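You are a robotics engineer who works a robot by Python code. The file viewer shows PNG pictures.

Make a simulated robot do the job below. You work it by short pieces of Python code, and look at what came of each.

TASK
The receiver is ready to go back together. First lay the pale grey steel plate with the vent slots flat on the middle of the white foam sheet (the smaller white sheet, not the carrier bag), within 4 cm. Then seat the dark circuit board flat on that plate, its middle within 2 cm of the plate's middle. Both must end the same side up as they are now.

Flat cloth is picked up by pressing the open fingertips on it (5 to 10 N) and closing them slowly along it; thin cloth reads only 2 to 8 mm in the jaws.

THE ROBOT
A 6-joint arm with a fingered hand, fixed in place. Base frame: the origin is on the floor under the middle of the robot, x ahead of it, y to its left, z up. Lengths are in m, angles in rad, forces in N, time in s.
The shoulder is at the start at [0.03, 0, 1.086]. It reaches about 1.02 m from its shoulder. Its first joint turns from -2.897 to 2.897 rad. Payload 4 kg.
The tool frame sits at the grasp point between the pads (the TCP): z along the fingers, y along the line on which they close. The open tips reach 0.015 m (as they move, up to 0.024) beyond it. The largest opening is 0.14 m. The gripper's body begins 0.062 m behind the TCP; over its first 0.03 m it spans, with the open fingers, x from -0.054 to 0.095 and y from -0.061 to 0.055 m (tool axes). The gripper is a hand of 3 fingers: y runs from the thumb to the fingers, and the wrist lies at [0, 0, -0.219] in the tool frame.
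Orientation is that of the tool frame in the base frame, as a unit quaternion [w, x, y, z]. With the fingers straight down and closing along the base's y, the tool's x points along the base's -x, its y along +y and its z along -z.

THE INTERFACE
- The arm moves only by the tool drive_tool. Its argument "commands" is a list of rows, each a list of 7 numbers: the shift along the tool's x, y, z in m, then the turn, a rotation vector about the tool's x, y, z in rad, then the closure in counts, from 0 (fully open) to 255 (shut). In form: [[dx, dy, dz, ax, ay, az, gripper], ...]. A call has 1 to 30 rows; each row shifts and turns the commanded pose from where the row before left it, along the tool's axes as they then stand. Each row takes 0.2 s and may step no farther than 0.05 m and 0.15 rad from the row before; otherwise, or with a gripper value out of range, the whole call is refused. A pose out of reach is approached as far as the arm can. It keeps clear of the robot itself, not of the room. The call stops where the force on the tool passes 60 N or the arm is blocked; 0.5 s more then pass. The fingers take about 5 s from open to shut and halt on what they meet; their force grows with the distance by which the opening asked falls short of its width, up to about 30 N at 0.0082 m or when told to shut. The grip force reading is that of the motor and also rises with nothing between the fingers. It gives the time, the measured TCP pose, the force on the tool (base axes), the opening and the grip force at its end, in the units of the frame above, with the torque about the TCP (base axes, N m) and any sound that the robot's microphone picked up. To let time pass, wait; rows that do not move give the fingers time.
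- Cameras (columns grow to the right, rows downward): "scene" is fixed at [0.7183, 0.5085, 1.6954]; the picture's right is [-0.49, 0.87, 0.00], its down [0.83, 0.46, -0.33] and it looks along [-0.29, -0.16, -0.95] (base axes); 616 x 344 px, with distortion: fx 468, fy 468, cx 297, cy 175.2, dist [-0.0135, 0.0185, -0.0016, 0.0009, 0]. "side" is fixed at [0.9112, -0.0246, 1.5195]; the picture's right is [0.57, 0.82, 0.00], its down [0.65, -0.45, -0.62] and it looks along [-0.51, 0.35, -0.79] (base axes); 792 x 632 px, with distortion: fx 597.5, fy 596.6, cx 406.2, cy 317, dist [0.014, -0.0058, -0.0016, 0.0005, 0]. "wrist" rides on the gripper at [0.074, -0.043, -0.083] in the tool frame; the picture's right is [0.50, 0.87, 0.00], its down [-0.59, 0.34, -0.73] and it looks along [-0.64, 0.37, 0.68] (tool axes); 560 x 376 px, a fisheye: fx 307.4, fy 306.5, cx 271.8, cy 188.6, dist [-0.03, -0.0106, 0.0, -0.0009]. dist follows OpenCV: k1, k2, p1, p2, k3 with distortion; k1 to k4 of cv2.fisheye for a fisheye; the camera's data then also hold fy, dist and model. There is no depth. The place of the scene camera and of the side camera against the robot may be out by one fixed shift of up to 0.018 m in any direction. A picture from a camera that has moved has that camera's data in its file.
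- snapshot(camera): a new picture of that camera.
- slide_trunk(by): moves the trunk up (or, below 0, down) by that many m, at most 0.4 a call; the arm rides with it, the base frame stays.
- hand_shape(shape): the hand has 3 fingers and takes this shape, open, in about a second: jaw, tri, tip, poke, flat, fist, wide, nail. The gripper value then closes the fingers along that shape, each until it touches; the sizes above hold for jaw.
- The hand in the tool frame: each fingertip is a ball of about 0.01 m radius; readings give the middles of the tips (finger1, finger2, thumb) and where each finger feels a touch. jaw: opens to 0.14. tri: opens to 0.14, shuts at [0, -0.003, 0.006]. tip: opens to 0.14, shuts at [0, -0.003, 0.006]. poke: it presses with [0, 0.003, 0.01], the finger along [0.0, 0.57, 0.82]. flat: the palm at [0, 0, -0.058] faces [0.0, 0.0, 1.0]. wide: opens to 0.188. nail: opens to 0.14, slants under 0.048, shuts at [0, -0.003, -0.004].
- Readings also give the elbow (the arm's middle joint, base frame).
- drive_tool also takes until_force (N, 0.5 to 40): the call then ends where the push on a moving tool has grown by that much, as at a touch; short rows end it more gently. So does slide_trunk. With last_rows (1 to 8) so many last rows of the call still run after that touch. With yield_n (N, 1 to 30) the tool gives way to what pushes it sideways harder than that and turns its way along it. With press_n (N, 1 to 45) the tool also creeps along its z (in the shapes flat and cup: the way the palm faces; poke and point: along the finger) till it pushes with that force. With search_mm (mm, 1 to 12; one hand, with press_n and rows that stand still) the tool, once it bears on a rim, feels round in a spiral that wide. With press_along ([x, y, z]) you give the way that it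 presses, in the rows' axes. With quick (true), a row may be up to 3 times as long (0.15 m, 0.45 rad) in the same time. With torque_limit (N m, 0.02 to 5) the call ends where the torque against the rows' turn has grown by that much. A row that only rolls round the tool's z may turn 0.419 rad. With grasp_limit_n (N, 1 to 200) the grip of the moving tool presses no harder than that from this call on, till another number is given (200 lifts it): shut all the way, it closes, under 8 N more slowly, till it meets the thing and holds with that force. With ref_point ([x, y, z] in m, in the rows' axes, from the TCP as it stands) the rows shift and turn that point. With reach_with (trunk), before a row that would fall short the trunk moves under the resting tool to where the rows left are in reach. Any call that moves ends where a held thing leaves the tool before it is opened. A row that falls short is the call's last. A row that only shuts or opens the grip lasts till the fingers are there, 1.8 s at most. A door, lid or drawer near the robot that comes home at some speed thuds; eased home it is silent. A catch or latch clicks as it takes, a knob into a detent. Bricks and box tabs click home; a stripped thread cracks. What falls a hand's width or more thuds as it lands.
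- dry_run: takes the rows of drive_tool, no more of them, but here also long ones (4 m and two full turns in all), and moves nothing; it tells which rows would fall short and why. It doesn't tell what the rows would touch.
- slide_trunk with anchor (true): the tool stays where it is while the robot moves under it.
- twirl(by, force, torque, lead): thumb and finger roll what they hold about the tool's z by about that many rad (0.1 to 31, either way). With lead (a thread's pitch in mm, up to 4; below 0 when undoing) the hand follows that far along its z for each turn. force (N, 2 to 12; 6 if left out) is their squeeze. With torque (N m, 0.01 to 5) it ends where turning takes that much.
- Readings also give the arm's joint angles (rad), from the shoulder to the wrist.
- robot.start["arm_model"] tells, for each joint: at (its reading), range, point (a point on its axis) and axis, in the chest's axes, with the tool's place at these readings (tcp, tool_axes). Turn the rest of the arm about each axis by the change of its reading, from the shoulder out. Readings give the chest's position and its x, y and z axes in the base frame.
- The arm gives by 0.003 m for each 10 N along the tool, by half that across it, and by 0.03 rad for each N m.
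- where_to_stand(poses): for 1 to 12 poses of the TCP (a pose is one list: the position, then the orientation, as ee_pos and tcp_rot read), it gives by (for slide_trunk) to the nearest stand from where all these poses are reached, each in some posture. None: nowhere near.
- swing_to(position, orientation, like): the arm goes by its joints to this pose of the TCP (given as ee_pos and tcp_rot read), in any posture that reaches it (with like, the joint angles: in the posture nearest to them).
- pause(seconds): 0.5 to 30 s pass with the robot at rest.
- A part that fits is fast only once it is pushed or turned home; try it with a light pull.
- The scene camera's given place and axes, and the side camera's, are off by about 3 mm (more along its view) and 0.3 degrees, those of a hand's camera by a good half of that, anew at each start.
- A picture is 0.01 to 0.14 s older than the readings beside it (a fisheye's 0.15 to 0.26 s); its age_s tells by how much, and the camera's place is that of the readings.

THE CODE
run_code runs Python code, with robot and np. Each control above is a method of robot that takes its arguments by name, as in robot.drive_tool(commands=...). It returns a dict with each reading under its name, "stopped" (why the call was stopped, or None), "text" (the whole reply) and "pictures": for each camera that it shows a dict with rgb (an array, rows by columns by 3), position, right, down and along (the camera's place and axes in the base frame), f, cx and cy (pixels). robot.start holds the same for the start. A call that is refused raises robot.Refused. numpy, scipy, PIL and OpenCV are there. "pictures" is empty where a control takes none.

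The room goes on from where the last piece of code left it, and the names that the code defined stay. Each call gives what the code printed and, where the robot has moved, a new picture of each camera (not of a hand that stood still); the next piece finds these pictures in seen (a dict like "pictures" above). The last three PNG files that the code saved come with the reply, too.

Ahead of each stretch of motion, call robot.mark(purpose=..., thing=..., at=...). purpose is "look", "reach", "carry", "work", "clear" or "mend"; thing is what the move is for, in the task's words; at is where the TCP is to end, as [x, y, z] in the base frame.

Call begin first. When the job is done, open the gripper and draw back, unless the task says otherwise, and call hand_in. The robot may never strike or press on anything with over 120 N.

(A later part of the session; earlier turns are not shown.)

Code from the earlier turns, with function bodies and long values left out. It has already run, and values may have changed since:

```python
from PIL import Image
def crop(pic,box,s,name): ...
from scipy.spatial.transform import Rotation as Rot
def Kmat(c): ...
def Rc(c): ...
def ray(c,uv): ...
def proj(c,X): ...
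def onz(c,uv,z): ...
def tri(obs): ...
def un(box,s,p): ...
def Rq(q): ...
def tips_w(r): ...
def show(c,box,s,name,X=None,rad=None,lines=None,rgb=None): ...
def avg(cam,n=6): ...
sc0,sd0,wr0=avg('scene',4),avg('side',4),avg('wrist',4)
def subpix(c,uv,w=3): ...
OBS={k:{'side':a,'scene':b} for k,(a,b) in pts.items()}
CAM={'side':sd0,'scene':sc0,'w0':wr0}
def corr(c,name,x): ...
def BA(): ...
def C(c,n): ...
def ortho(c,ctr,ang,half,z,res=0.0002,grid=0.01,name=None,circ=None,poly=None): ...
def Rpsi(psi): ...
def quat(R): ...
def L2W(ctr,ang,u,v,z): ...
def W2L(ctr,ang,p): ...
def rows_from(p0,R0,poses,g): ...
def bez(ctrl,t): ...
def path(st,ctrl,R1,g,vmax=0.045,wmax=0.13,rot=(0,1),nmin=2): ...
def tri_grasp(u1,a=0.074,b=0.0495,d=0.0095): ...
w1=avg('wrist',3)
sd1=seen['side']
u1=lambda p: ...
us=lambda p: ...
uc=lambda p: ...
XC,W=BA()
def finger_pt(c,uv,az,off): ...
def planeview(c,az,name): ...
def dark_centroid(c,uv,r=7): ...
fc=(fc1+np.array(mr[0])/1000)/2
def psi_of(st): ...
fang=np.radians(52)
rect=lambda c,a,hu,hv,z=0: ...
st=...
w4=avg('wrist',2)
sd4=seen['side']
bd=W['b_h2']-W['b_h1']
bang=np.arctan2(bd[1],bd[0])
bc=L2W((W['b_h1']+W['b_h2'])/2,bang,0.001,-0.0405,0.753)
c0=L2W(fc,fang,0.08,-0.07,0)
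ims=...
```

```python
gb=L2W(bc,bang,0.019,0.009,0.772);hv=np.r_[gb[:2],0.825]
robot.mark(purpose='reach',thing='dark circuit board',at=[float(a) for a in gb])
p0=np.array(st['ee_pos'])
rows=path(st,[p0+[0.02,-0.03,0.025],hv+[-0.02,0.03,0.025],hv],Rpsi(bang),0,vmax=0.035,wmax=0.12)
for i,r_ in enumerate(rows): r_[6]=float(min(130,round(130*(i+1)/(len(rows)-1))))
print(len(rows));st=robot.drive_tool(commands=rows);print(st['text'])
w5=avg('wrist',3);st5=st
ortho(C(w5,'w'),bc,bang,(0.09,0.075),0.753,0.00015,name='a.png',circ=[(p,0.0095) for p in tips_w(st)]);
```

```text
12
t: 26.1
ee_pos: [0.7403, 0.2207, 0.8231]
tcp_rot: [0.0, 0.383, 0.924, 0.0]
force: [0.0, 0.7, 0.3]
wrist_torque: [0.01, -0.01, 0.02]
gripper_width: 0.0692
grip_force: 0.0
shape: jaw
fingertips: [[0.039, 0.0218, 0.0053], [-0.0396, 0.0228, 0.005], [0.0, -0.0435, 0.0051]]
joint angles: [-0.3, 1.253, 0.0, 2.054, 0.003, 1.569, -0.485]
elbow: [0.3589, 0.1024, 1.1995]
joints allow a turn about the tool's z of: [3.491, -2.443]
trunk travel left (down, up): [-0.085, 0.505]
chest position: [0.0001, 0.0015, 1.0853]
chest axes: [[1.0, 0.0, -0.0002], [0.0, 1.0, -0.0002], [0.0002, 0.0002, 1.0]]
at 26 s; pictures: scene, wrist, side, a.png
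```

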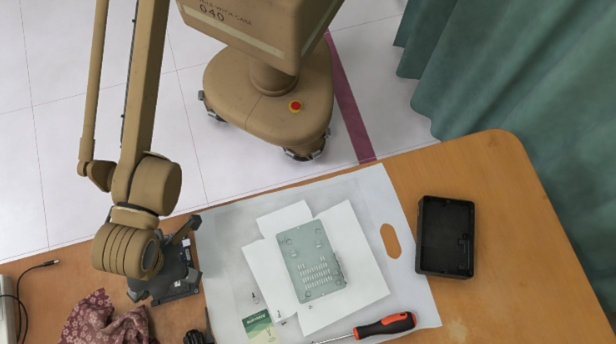

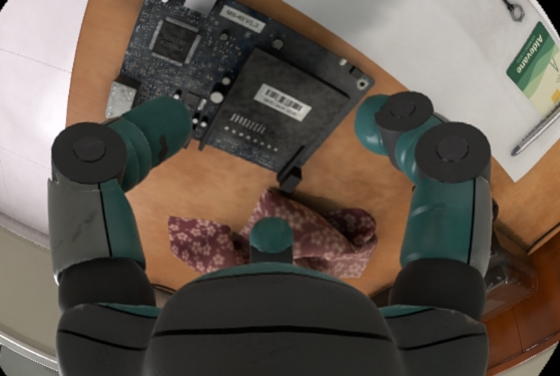

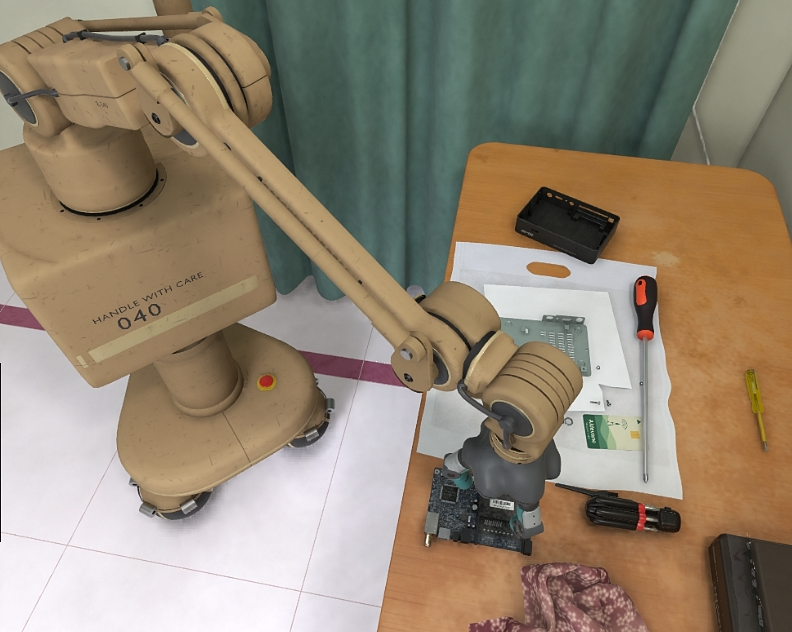

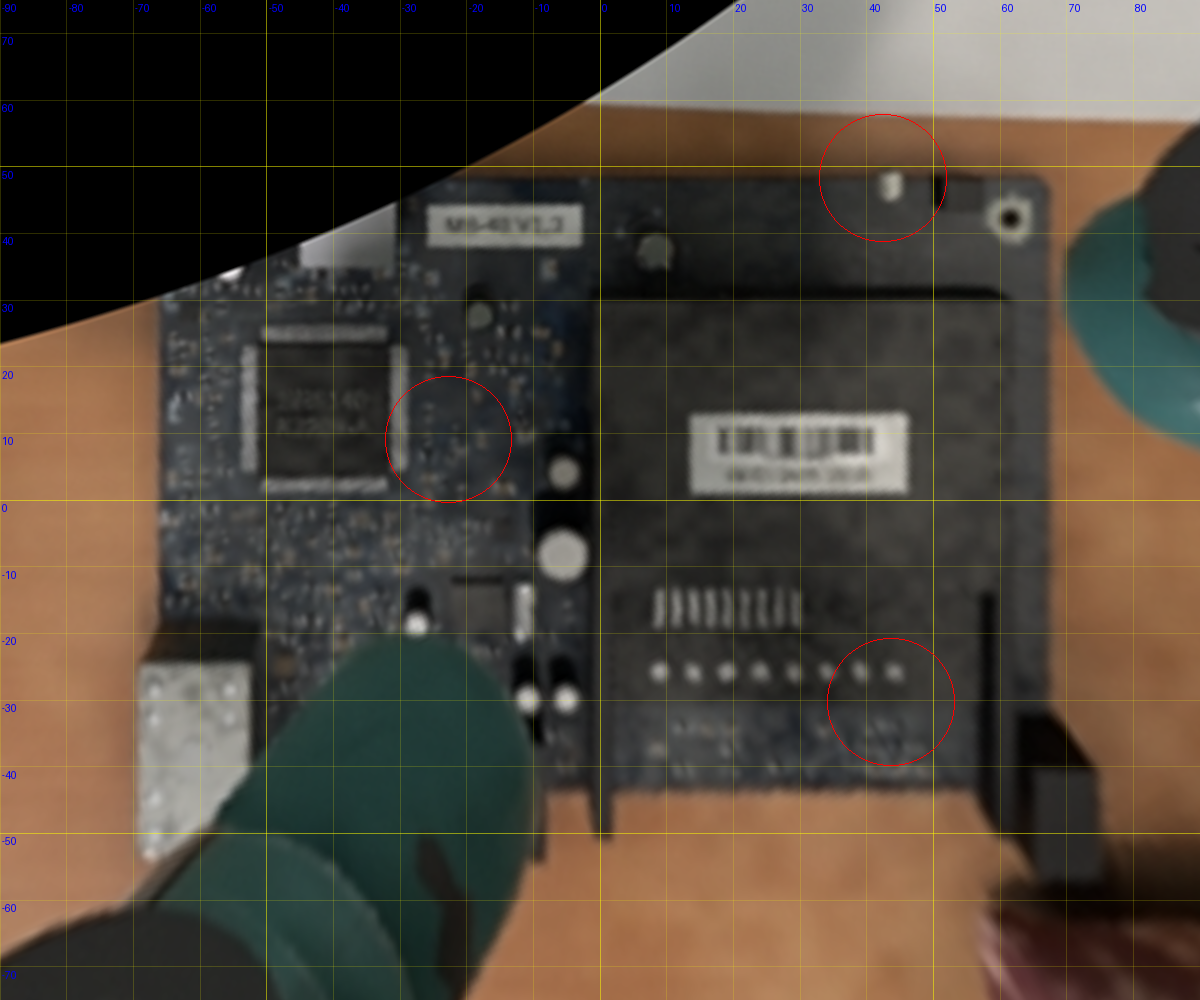

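```python
sc5,sd5=seen['scene'],seen['side']
CAM['w5']=w5;cw5=C(w5,'w')
def o2uv(px): return tuple(proj(cw5,L2W(bc,bang,px[0]*0.00015-0.09,0.075-px[1]*0.00015,0.753))[0])
for k,px in {'b_h2':(1010,218),'b_chip':(323,410),'b_lab':(799,453),'b_cap':(562,555)}.items(): OBS[k]['w5']=o2uv(px)
def o2(c,px): return tuple(proj(c,L2W(bc,bang,px[0]*0.00015-0.09,0.075-px[1]*0.00015,0.753))[0])
cs0,cc0=C(sd0,'side'),C(sc0,'scene')
OBS['b_lab2']={'w5':o2uv((505,226)),'side':o2(cs0,(500,239)),'scene':o2(cc0,(502,238))}
OBS['b_d1']={'w5':o2uv((660,672)),'side':o2(cs0,(655,678))}
OBS['b_d8']={'w5':o2uv((895,672)),'side':o2(cs0,(889,678)),'scene':o2(cc0,(886,680))}
OBS['b_pins']={'w5':o2uv((727,609)),'side':o2(cs0,(724,613)),'scene':o2(cc0,(724,616))}
XC,W=BA()
for k in W:
    if k[:2]=='b_' or k[:3] in('bag','hol'): print(k,W2L(bc,bang,W[k]),W[k][2].round(4))
show(w5,(95,0,395,210),4,'a.png')
ortho(C(w5,'w'),bc,bang,(0.09,0.075),W['b_lab'][2],0.00015,name='b.png');
ortho(C(sd0,'side'),bc,bang,(0.09,0.075),W['b_lab'][2],0.00015,name='c.png');
```

```text
rms 0.47614770117941363 
 [[ 0.0028 -0.015   0.0084]
 [-0.0012 -0.0001 -0.0017]
 [ 0.0036  0.0012 -0.0016]
 [ 0.0013 -0.0002  0.0023]
 [ 0.0022  0.0021 -0.007 ]
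 [-0.0001  0.0014 -0.0002]
 [ 0.0005 -0.0005 -0.001 ]] [-1.6353 -0.3634 -0.6076 -0.1686  0.4964 -1.4761  0.8246 -0.5623]
hole1 [0.0682 0.6396] 0.7873
hole2 [0.0686 0.4974] 0.7878
b_h1 [-0.0618  0.0407] 0.7533
b_h2 [0.0627 0.0409] 0.7526
b_chip [-0.0406  0.0125] 0.7541
b_lab [0.0286 0.0089] 0.7595
b_cap [-0.006  -0.0033] 0.7638
b_usb [-0.0367  0.0429] 0.7591
b_tun [-0.0579 -0.0331] 0.7624
bag1 [-0.0946  0.0648] 0.752
bag3 [0.2638 0.0617] 0.7509
bag4 [0.2595 0.4868] 0.7509
b_lab2 [-0.0135  0.0398] 0.753
b_d1 [ 0.0097 -0.0265] 0.7542
b_d8 [ 0.0447 -0.0264] 0.7543
b_pins [ 0.0197 -0.0169] 0.7544
at 26 s; pictures: a.png, b.png, c.png
```

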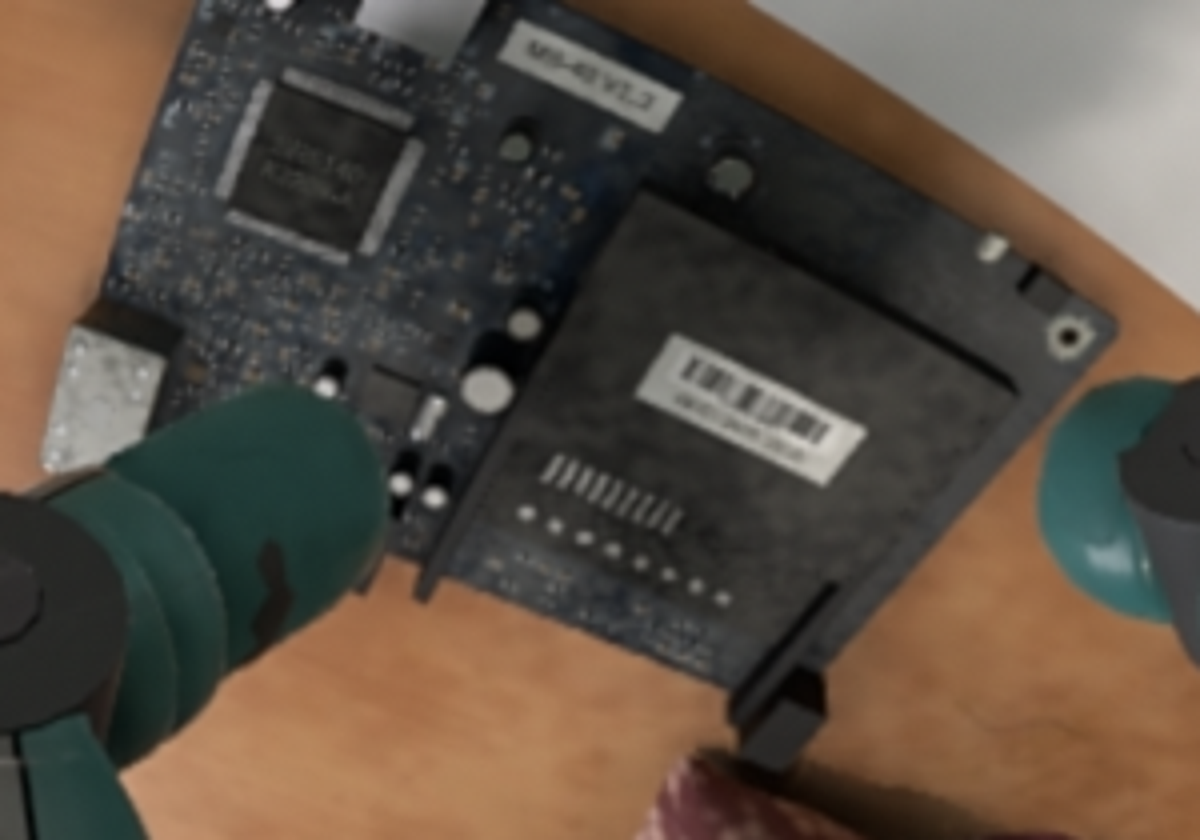

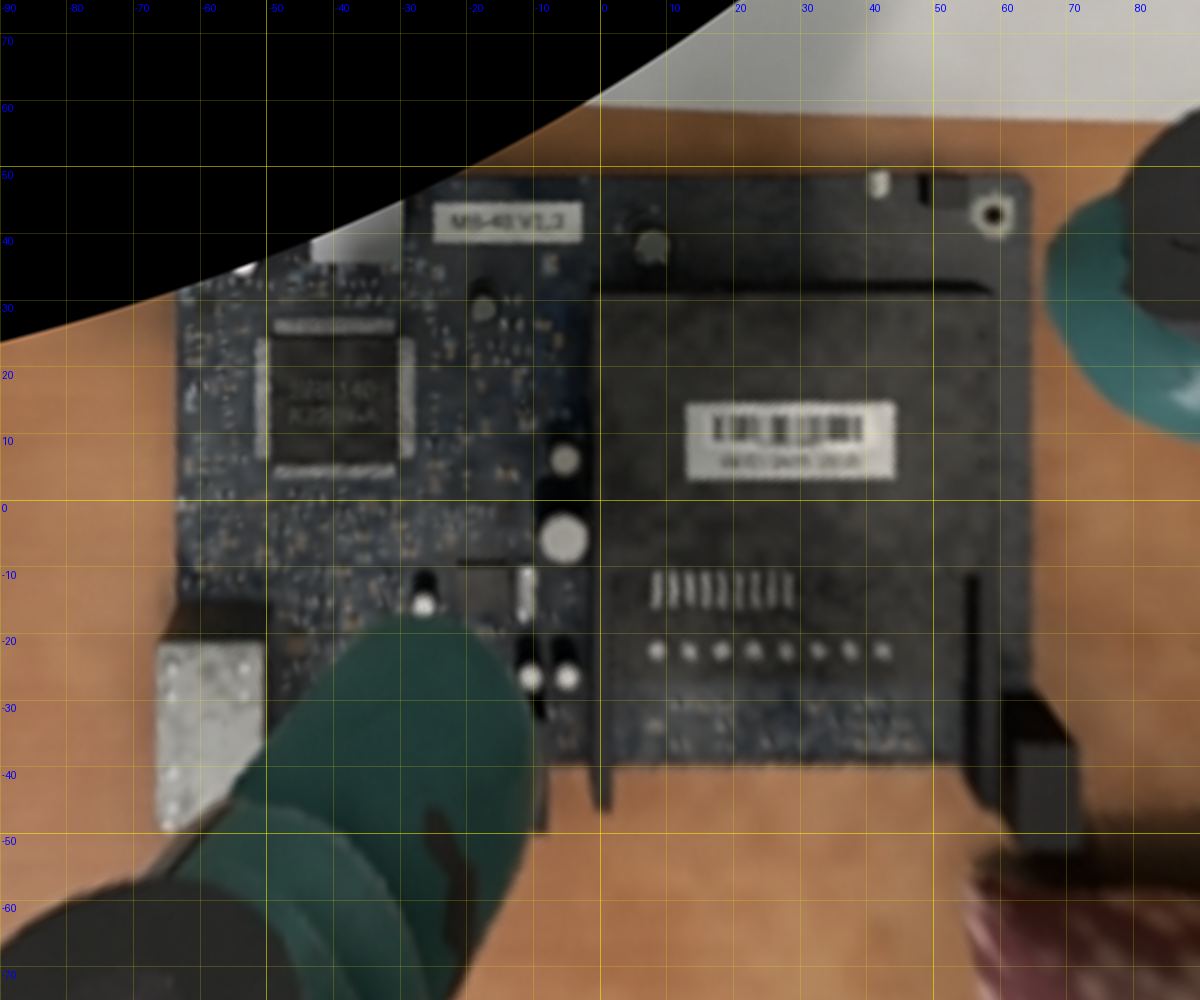

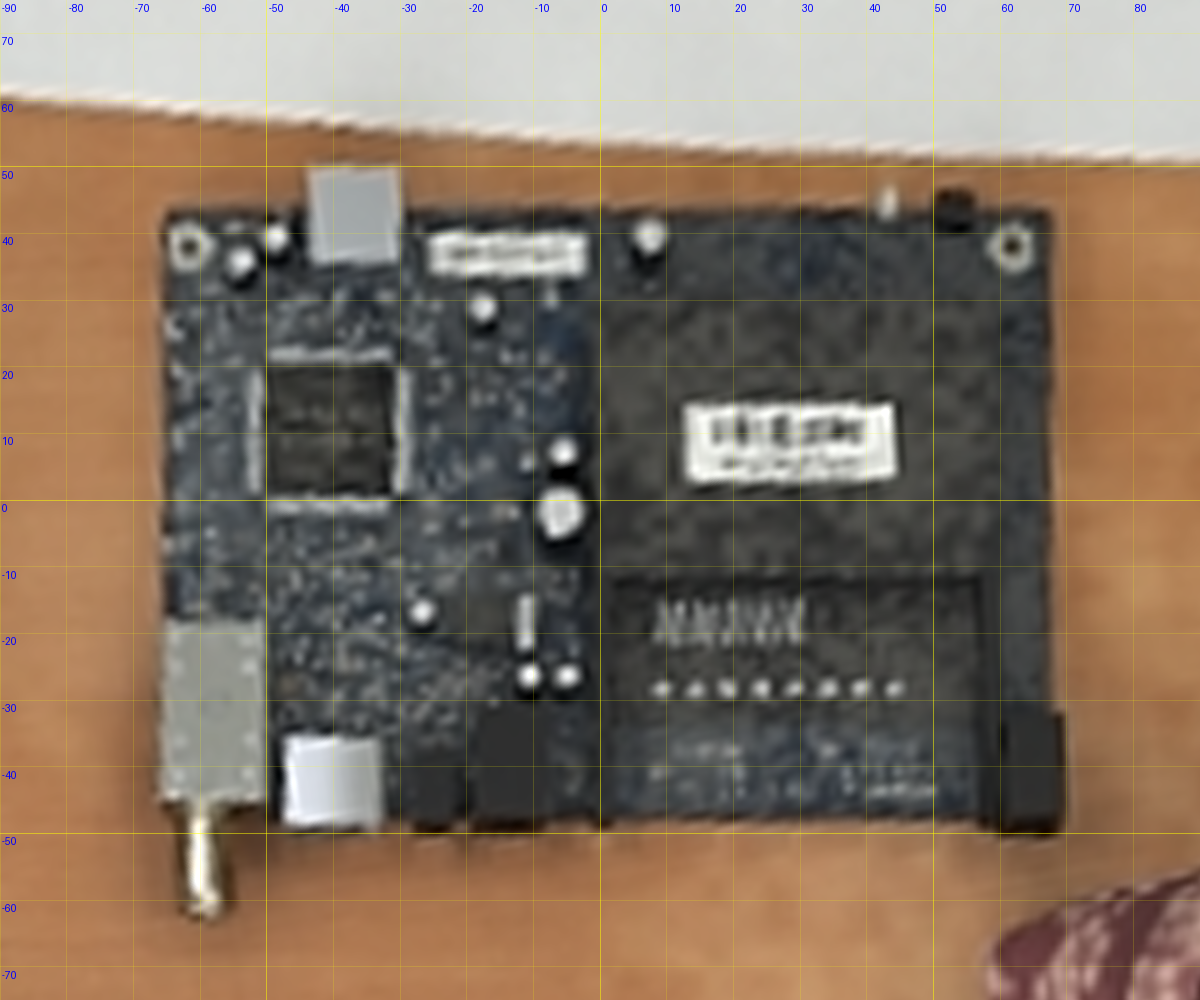

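```python
gb=L2W(bc,bang,0.0175,0.0098,0.769);psi_b=bang+np.radians(2.5)
robot.mark(purpose='reach',thing='dark circuit board',at=[float(a) for a in gb])
p0=np.array(st['ee_pos']);R0=Rq(st['tcp_rot']);rv=Rot.from_matrix(R0.T@Rpsi(psi_b)).as_rotvec()
zs=[0.819,0.81,0.80,0.79,0.782,0.777,0.774,0.7725,0.771,0.77,0.769,0.768,0.767,0.766]
poses=[]
for i,z in enumerate(zs):
    f=min(1,(p0[2]-z)/(p0[2]-0.79));poses.append((np.r_[p0[:2]+(gb[:2]-p0[:2])*f,z],R0@Rot.from_rotvec(rv*f).as_matrix()))
st=robot.drive_tool(commands=rows_from(p0,R0,poses,149),until_force=2);print(st['text'])
def touches(st,c,a):
    R=Rq(st['tcp_rot']);p=np.array(st['ee_pos'])
    for i,t_ in enumerate(tips_w(st)):
        s='tip %s z %.4f'%(np.round(W2L(c,a,t_)*1000,1),t_[2]);x=(st.get('touch') or [None]*3)[i]
        if x: X=p+R@np.array(x);s+='  touch %s z %.4f'%(np.round(W2L(c,a,X)*1000,1),X[2])
        print(s)
touches(st,bc,bang)
w6=robot.snapshot(camera='wrist')['pictures']['wrist']
ortho(C(w6,'w'),bc,bang,(0.09,0.075),0.7595,0.00015,name='a.png',circ=[(p,0.0095) for p in tips_w(st)]);
```

```text
t: 29.8
ee_pos: [0.7366, 0.2174, 0.7718]
tcp_rot: [0.0, 0.364, 0.931, 0.0]
force: [-0.6, 0.5, 2.4]
wrist_torque: [-0.01, -0.08, 0.02]
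gripper_width: 0.0573
grip_force: 0.1
shape: jaw
fingertips: [[0.0343, 0.0203, 0.0062], [-0.034, 0.0196, 0.0046], [0.0003, -0.0392, 0.0058]]
touch: [-, [-0.0321, 0.0173, 0.017], -]
joint angles: [-0.298, 1.34, 0.0, 2.129, 0.002, 1.569, -0.525]
elbow: [0.368, 0.1051, 1.1682]
joints allow a turn about the tool's z of: [3.491, -2.443]
trunk travel left (down, up): [-0.085, 0.505]
chest position: [0.0, 0.0014, 1.0853]
chest axes: [[1.0, 0.0, -0.0002], [0.0, 1.0, -0.0001], [0.0002, 0.0001, 1.0]]
stopped in row 13: the force on the tool changed by as much as was asked; the commanded pose now lies on the row's line, as far along as the tool got
tip [34.6 44.6] z 0.7656
tip [ 36.9 -23.7] z 0.7672  touch [ 34.5 -21.9] z 0.7548
tip [-23.4   8.1] z 0.7660
at 30 s; pictures: scene, wrist, side, a.png
```

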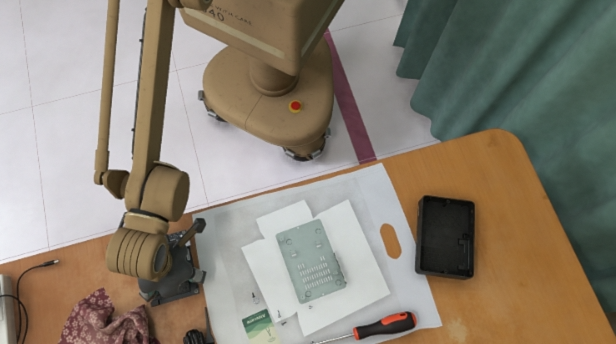

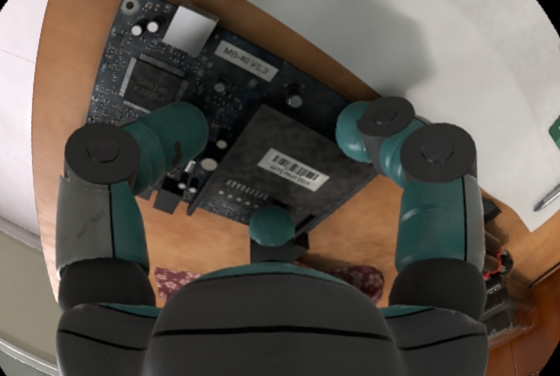

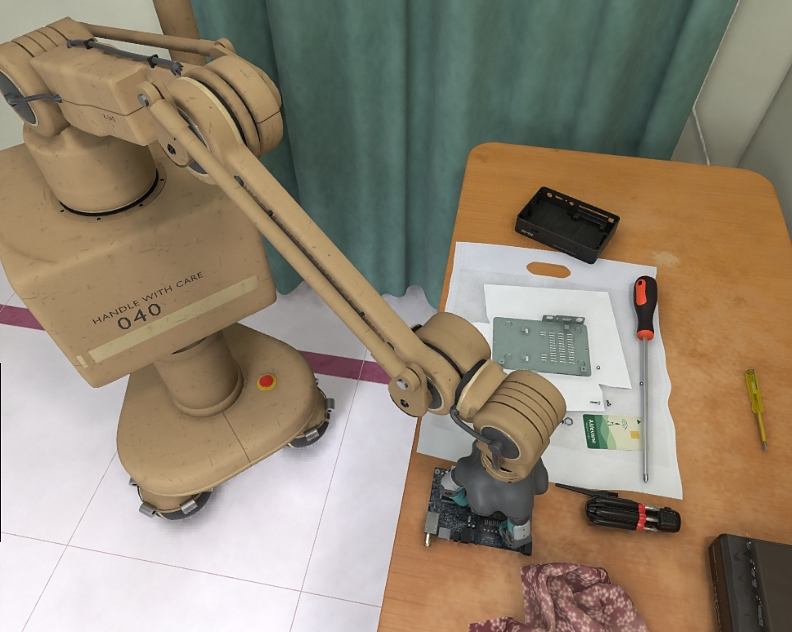

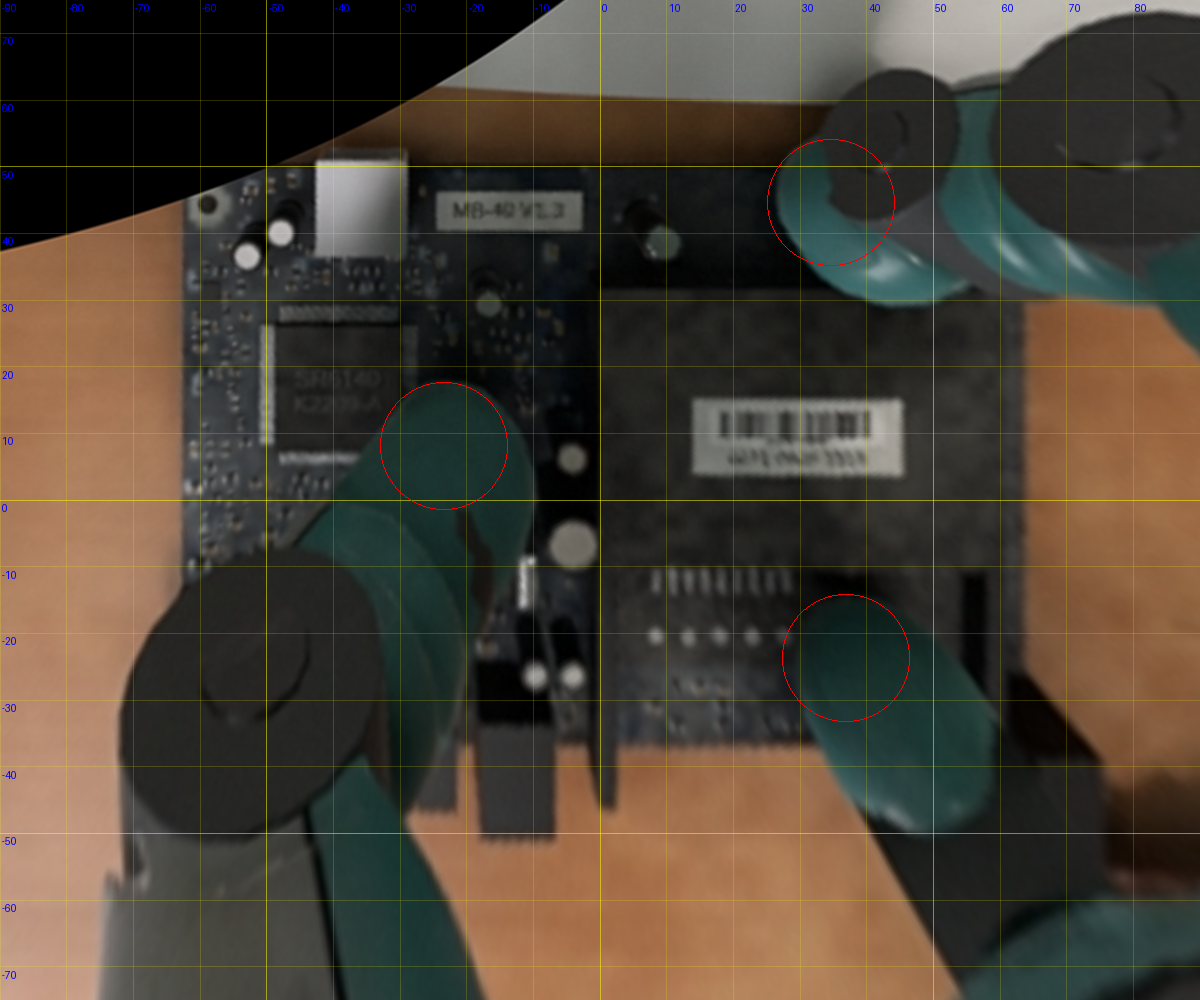

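```python
st=robot.drive_tool(commands=[[0,0,0,0,0,0,215],[0,0,0,0,0,0,215],[0,0,0,0,0,0,215]],grasp_limit_n=8);print(st['text'])
touches(st,bc,bang)
w7=robot.snapshot(camera='wrist')['pictures']['wrist'];st7=st
ortho(C(w7,'w'),bc,bang,(0.09,0.075),0.7595,0.00015,name='a.png',circ=[(p,0.0095) for p in tips_w(st)]);
```

```text
t: 31.4
ee_pos: [0.7366, 0.2186, 0.7731]
tcp_rot: [-0.001, 0.364, 0.931, -0.001]
force: [-1.9, -1.0, 5.1]
mean force: [-0.52, -0.39, 3.76]
wrist_torque: [-0.08, 0.09, -0.03]
gripper_width: 0.0369
grip_force: 5.1
shape: jaw
fingertips: [[0.0263, 0.0146, 0.0067], [-0.0254, 0.0159, 0.0049], [0.0008, -0.0278, 0.0054]]
touch: [[0.0205, 0.0178, 0.016], [-0.0207, 0.0171, 0.0159], [-0.0008, -0.0228, 0.0111]]
joint angles: [-0.298, 1.34, 0.0, 2.124, 0.002, 1.573, -0.525]
elbow: [0.368, 0.1051, 1.1682]
joints allow a turn about the tool's z of: [3.491, -2.443]
trunk travel left (down, up): [-0.085, 0.505]
chest position: [-0.0003, 0.0013, 1.0853]
chest axes: [[1.0, 0.0, 0.0002], [0.0, 1.0, 0.0], [-0.0002, 0.0, 1.0]]
tip [30.1 37.2] z 0.7664  touch [33.5 31.6] z 0.7571
tip [ 33.6 -14.4] z 0.7681  touch [34.6 -9.6] z 0.7571
tip [-11.2   9.9] z 0.7678  touch [-6.1  8.6] z 0.7621
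at 31 s; pictures: scene, wrist, side, a.png
```

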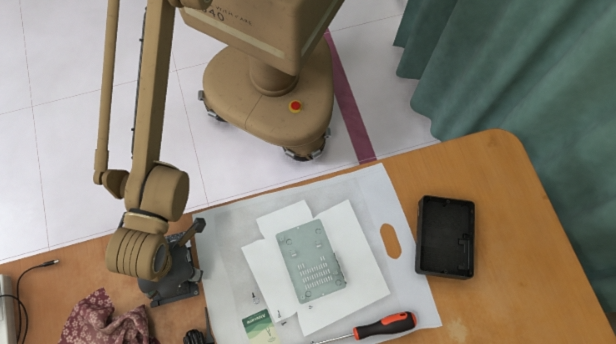

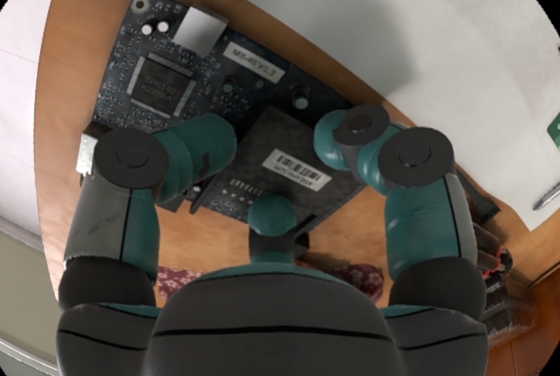

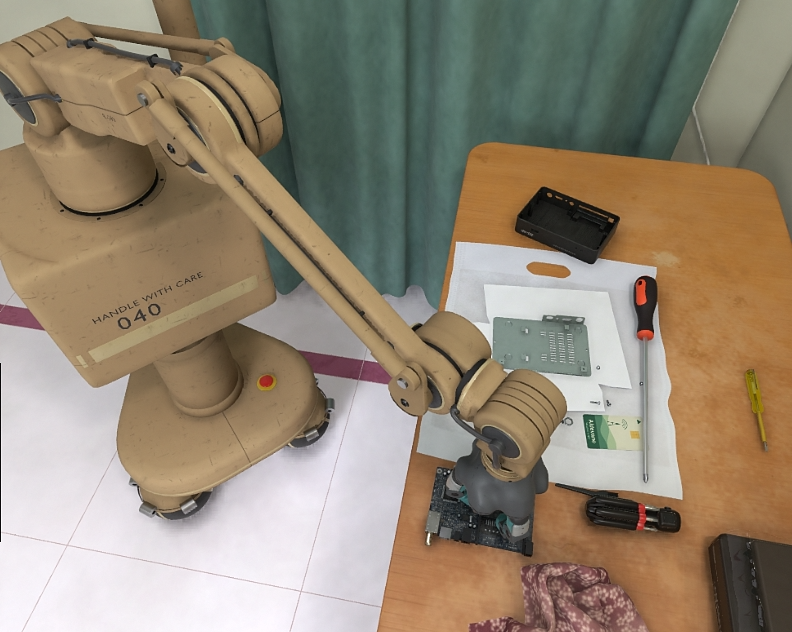

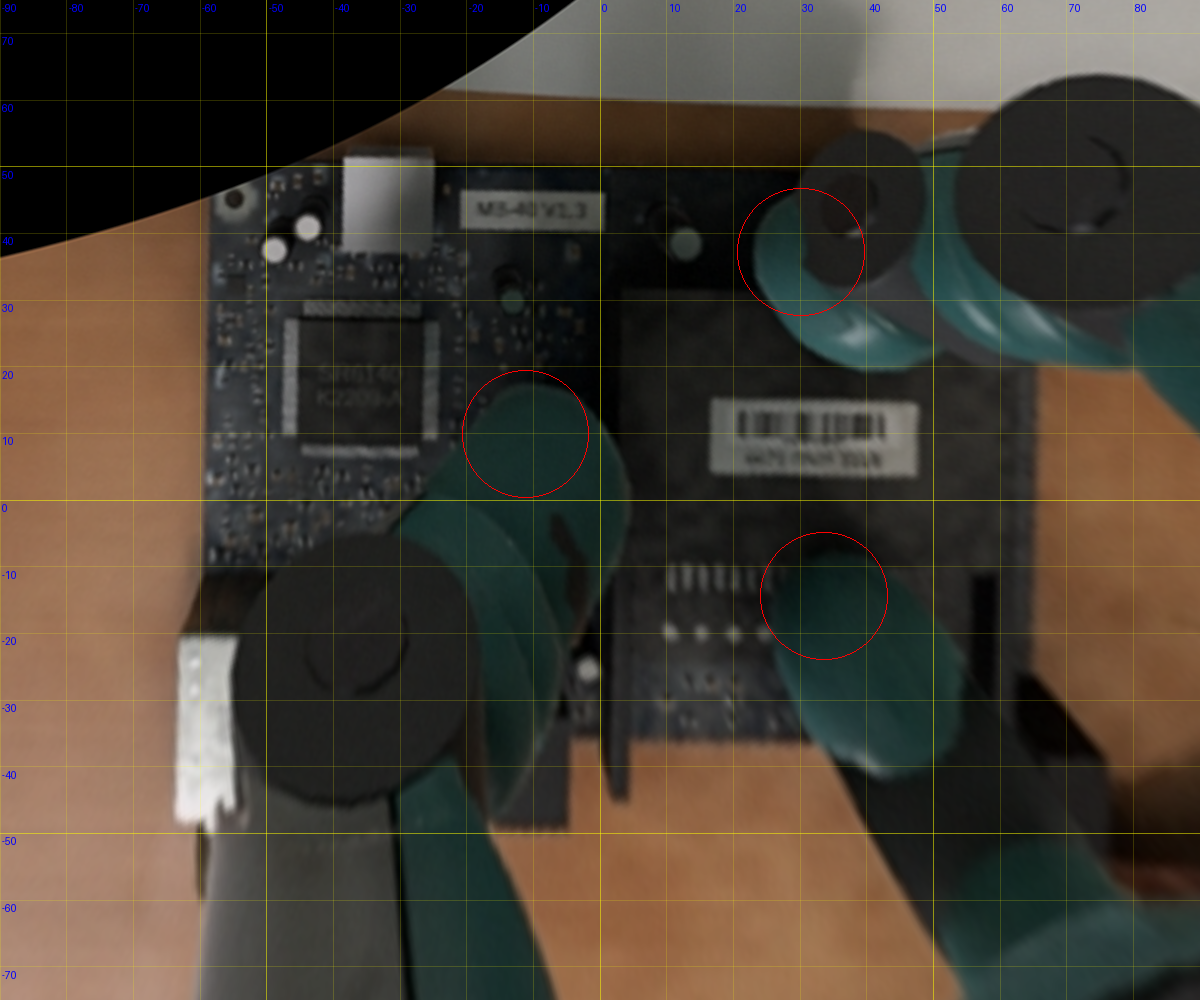

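```python
h1=L2W(fc,fang,0.070,-0.006,0.756);h2=L2W(fc,fang,-0.0738,0.0016,0.756);pc2=(h1+h2)/2;pang2=np.arctan2(*(h1-h2)[1::-1]);print(pc2,np.degrees(pang2))
tgt=L2W(pc2,pang2,0.013,0.005,0.783)
robot.mark(purpose='carry',thing='dark circuit board',at=[float(a) for a in tgt])
st=robot.drive_tool(commands=[[0,0,-d,0,0,0,215] for d in(0.001,0.002,0.003,0.003,0.003)]);print(st['text'])
touches(st,bc,bang)
```

```text
[0.5842 0.4448 0.756 ] 48.974665059084664
t: 32.9
ee_pos: [0.7372, 0.2173, 0.7813]
tcp_rot: [-0.001, 0.364, 0.931, -0.001]
force: [-0.8, 0.7, -0.1]
wrist_torque: [-0.01, 0.02, 0.01]
gripper_width: 0.0359
grip_force: 8.2
shape: jaw
fingertips: [[0.0263, 0.0146, 0.0067], [-0.0254, 0.0159, 0.0049], [0.0002, -0.0215, 0.0017]]
touch: [[0.0197, 0.0182, 0.0166], [-0.0221, 0.0182, 0.0149], -]
joint angles: [-0.298, 1.323, 0.0, 2.114, 0.002, 1.571, -0.525]
elbow: [0.3661, 0.1035, 1.1757]
joints allow a turn about the tool's z of: [3.491, -2.443]
trunk travel left (down, up): [-0.085, 0.505]
chest position: [0.0002, 0.0015, 1.0853]
chest axes: [[1.0, 0.0, -0.0004], [0.0, 1.0, -0.0002], [0.0004, 0.0002, 1.0]]
stopped in row 5: the held thing left the tool; the commanded pose is now the measured one
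tip [29.6 35.9] z 0.7746  touch [33.5 29.5] z 0.7647
tip [ 33.1 -15.7] z 0.7763  touch [ 35.3 -12.3] z 0.7663
tip [-5.3  8.3] z 0.7797
at 33 s; pictures: scene, wrist, side
```

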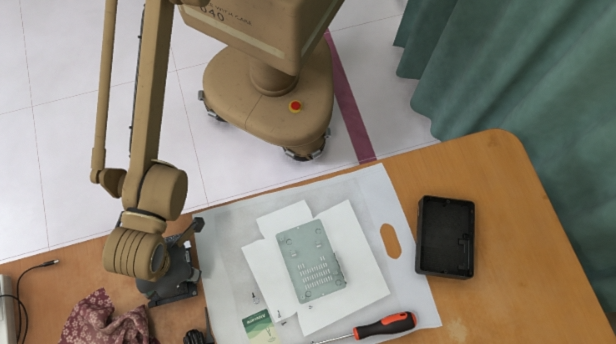

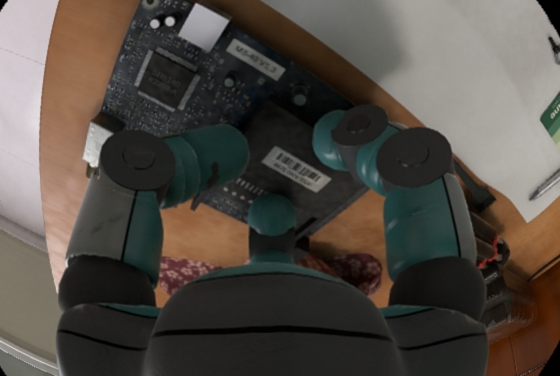

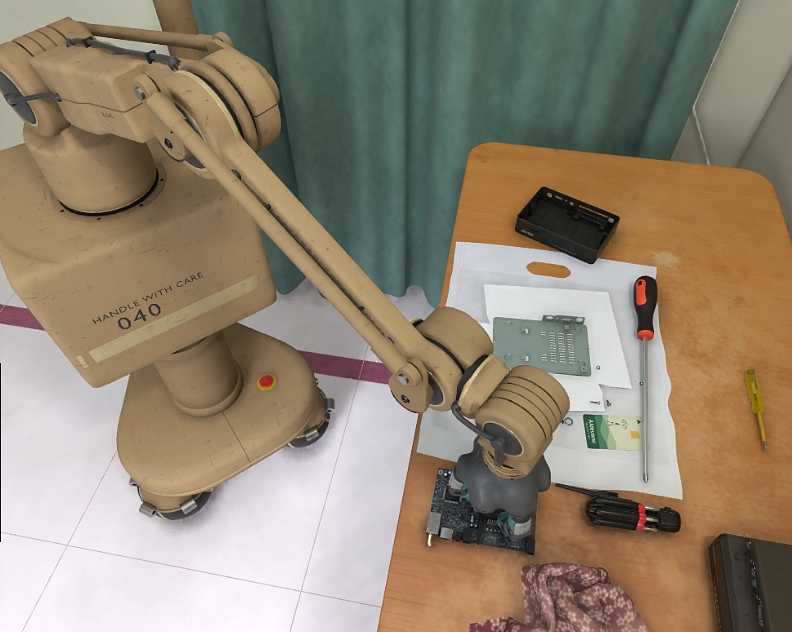

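```python
robot.mark(purpose='mend',thing='dark circuit board',at=[0.737,0.217,0.774])
st=robot.drive_tool(commands=[[0,0,0.002,0,0,0,215],[0,0,0.003,0,0,0,215],[0,0,0.002,0,0,0,215],[0,0,0,0,0,0,152]]);print(st['text'])
touches(st,bc,bang)
w8=robot.snapshot(camera='wrist')['pictures']['wrist'];st8=st
ortho(C(w8,'w'),bc,bang,(0.09,0.075),0.7595,0.00015,name='a.png',circ=[(p,0.0095) for p in tips_w(st)]);
```

```text
t: 34.8
ee_pos: [0.7384, 0.2185, 0.7731]
tcp_rot: [-0.001, 0.364, 0.931, -0.001]
force: [-0.6, -0.8, -0.6]
wrist_torque: [0.01, 0.01, 0.01]
gripper_width: 0.0575
grip_force: 0.1
shape: jaw
fingertips: [[0.0333, 0.0191, 0.0051], [-0.0348, 0.0189, 0.0046], [-0.0002, -0.0387, 0.005]]
joint angles: [-0.298, 1.34, 0.0, 2.119, 0.002, 1.571, -0.525]
elbow: [0.3702, 0.1016, 1.1692]
joints allow a turn about the tool's z of: [3.491, -2.443]
trunk travel left (down, up): [-0.085, 0.505]
chest position: [0.0002, 0.0015, 1.0853]
chest axes: [[1.0, 0.0, -0.0004], [0.0, 1.0, -0.0002], [0.0004, 0.0002, 1.0]]
tip [35.5 43.1] z 0.7680
tip [ 38.2 -25. ] z 0.7684
tip [-20.8   7.1] z 0.7682
at 35 s; pictures: scene, wrist, side, a.png
```

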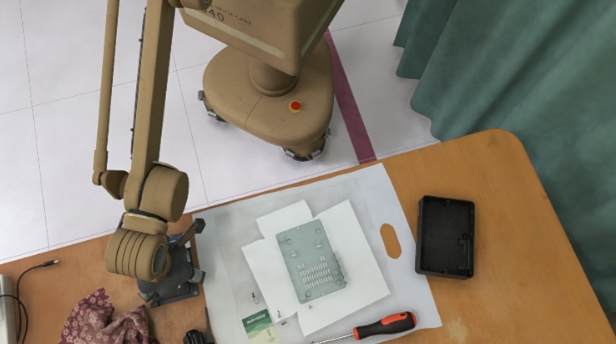

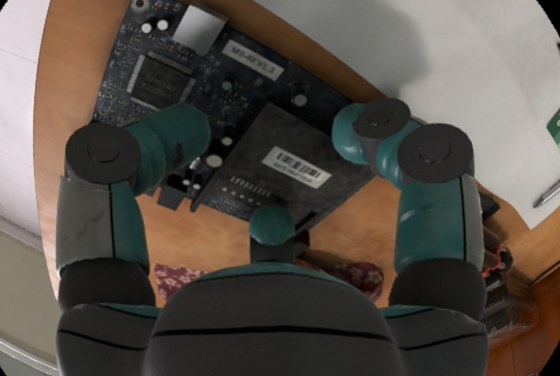

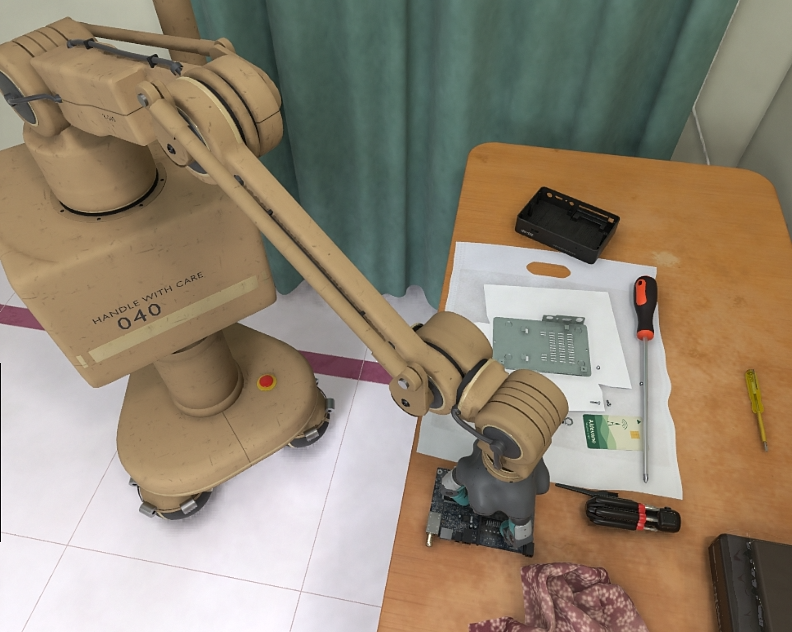

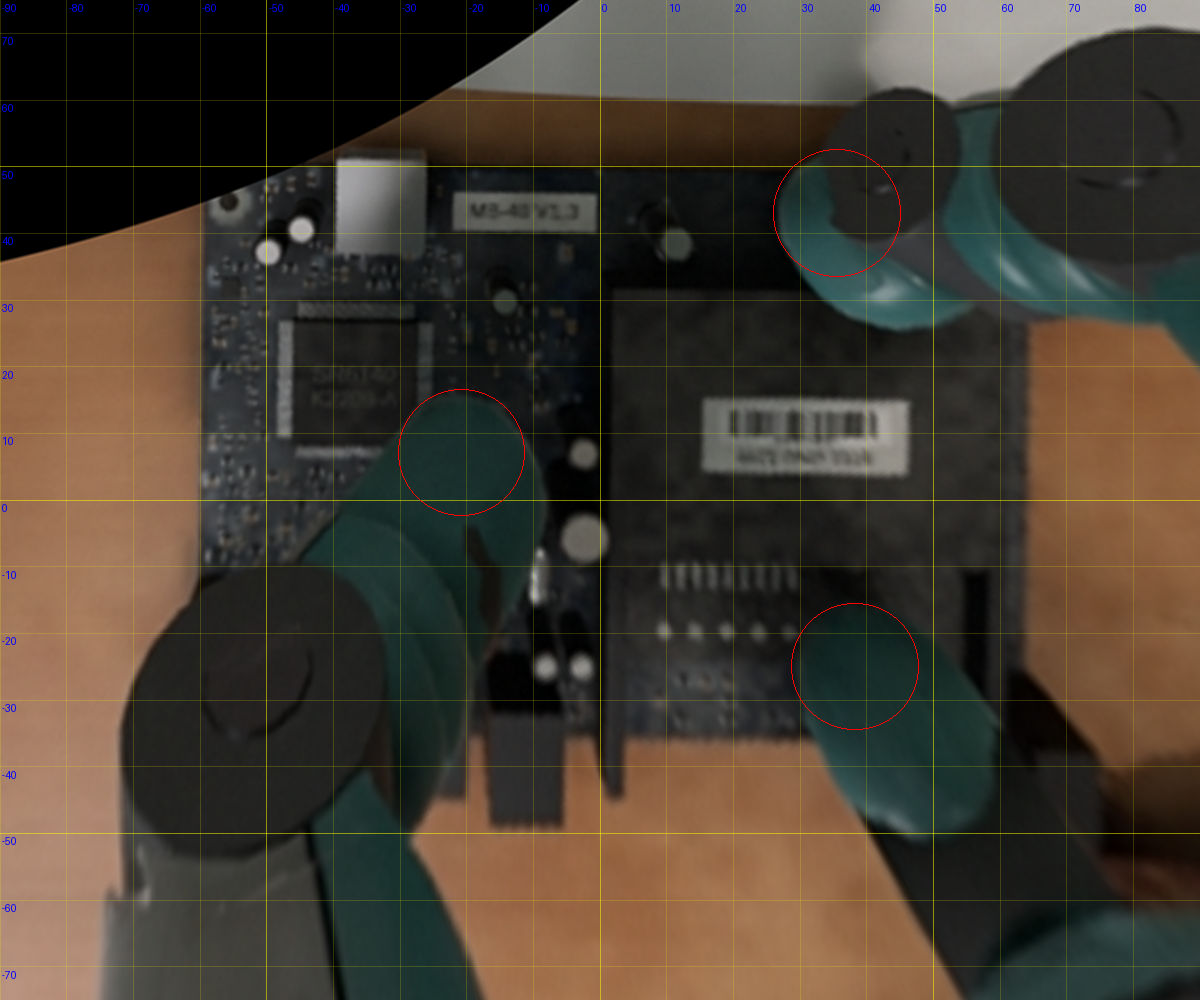

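```python
gb=L2W(bc,bang,0.0265,0.0142,0.7715);psi_b=bang-np.radians(10.5)
robot.mark(purpose='mend',thing='dark circuit board',at=[float(a) for a in gb])
p0=np.array(st['ee_pos']);R0=Rq(st['tcp_rot']);rv=Rot.from_matrix(R0.T@Rpsi(psi_b)).as_rotvec()
poses=[(np.r_[p0[:2]+(gb[:2]-p0[:2])*f,z],R0@Rot.from_rotvec(rv*f).as_matrix()) for f,z in((0.15,0.7745),(0.45,0.775),(0.8,0.775),(1,0.774),(1,0.773),(1,0.772),(1,0.771),(1,0.77),(1,0.769))]
st=robot.drive_tool(commands=rows_from(p0,R0,poses,[152,156,162,162,162,162,162,162,162]),until_force=1.8);print(st['text'])
touches(st,bc,bang);print(W2L(bc,bang,st['ee_pos']))
w9=robot.snapshot(camera='wrist')['pictures']['wrist']
def nails(st):
    R=Rq(st['tcp_rot']);p=np.array(st['ee_pos']);out=[]
    for t_,az in zip(st['fingertips'],np.radians([30,150,270])):
        er=np.array([np.cos(az),np.sin(az),0]);n=np.array([-er[1],er[0],0]);m=np.array(t_)-0.0034*er
        out.append([p+R@(m+0.0057*n),p+R@(m-0.0057*n)])
    return out
ortho(C(w9,'w'),bc,bang,(0.09,0.075),0.7595,0.00015,name='a.png',circ=[(p,0.0095) for p in tips_w(st)],poly=nails(st));
```

```text
t: 36.8
ee_pos: [0.7399, 0.2281, 0.7752]
tcp_rot: [-0.002, 0.468, 0.884, 0.0]
force: [0.8, 0.0, 0.3]
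wrist_torque: [0.04, 0.02, 0.0]
gripper_width: 0.0512
grip_force: 0.0
shape: jaw
fingertips: [[0.0315, 0.0177, 0.0061], [-0.0306, 0.0181, 0.0063], [-0.0006, -0.0366, 0.0052]]
touch: [-, -, [0.0067, -0.0395, 0.0146]]
joint angles: [-0.311, 1.356, 0.0, 2.098, 0.002, 1.573, -0.29]
elbow: [0.3688, 0.108, 1.1622]
joints allow a turn about the tool's z of: [3.142, -2.618]
trunk travel left (down, up): [-0.085, 0.505]
chest position: [0.0002, 0.0015, 1.0853]
chest axes: [[1.0, 0.0, -0.0004], [0.0, 1.0, -0.0002], [0.0004, 0.0002, 1.0]]
stopped in row 7: the force on the tool changed by as much as was asked; the commanded pose now lies on the row's line, as far along as the tool got
tip [48.9 42.4] z 0.7692
tip [ 37.8 -18.7] z 0.7688
tip [-10.4  20.9] z 0.7701  touch [-11.9  28.7] z 0.7607
[0.0257 0.0147]
at 37 s; pictures: scene, wrist, side, a.png
```

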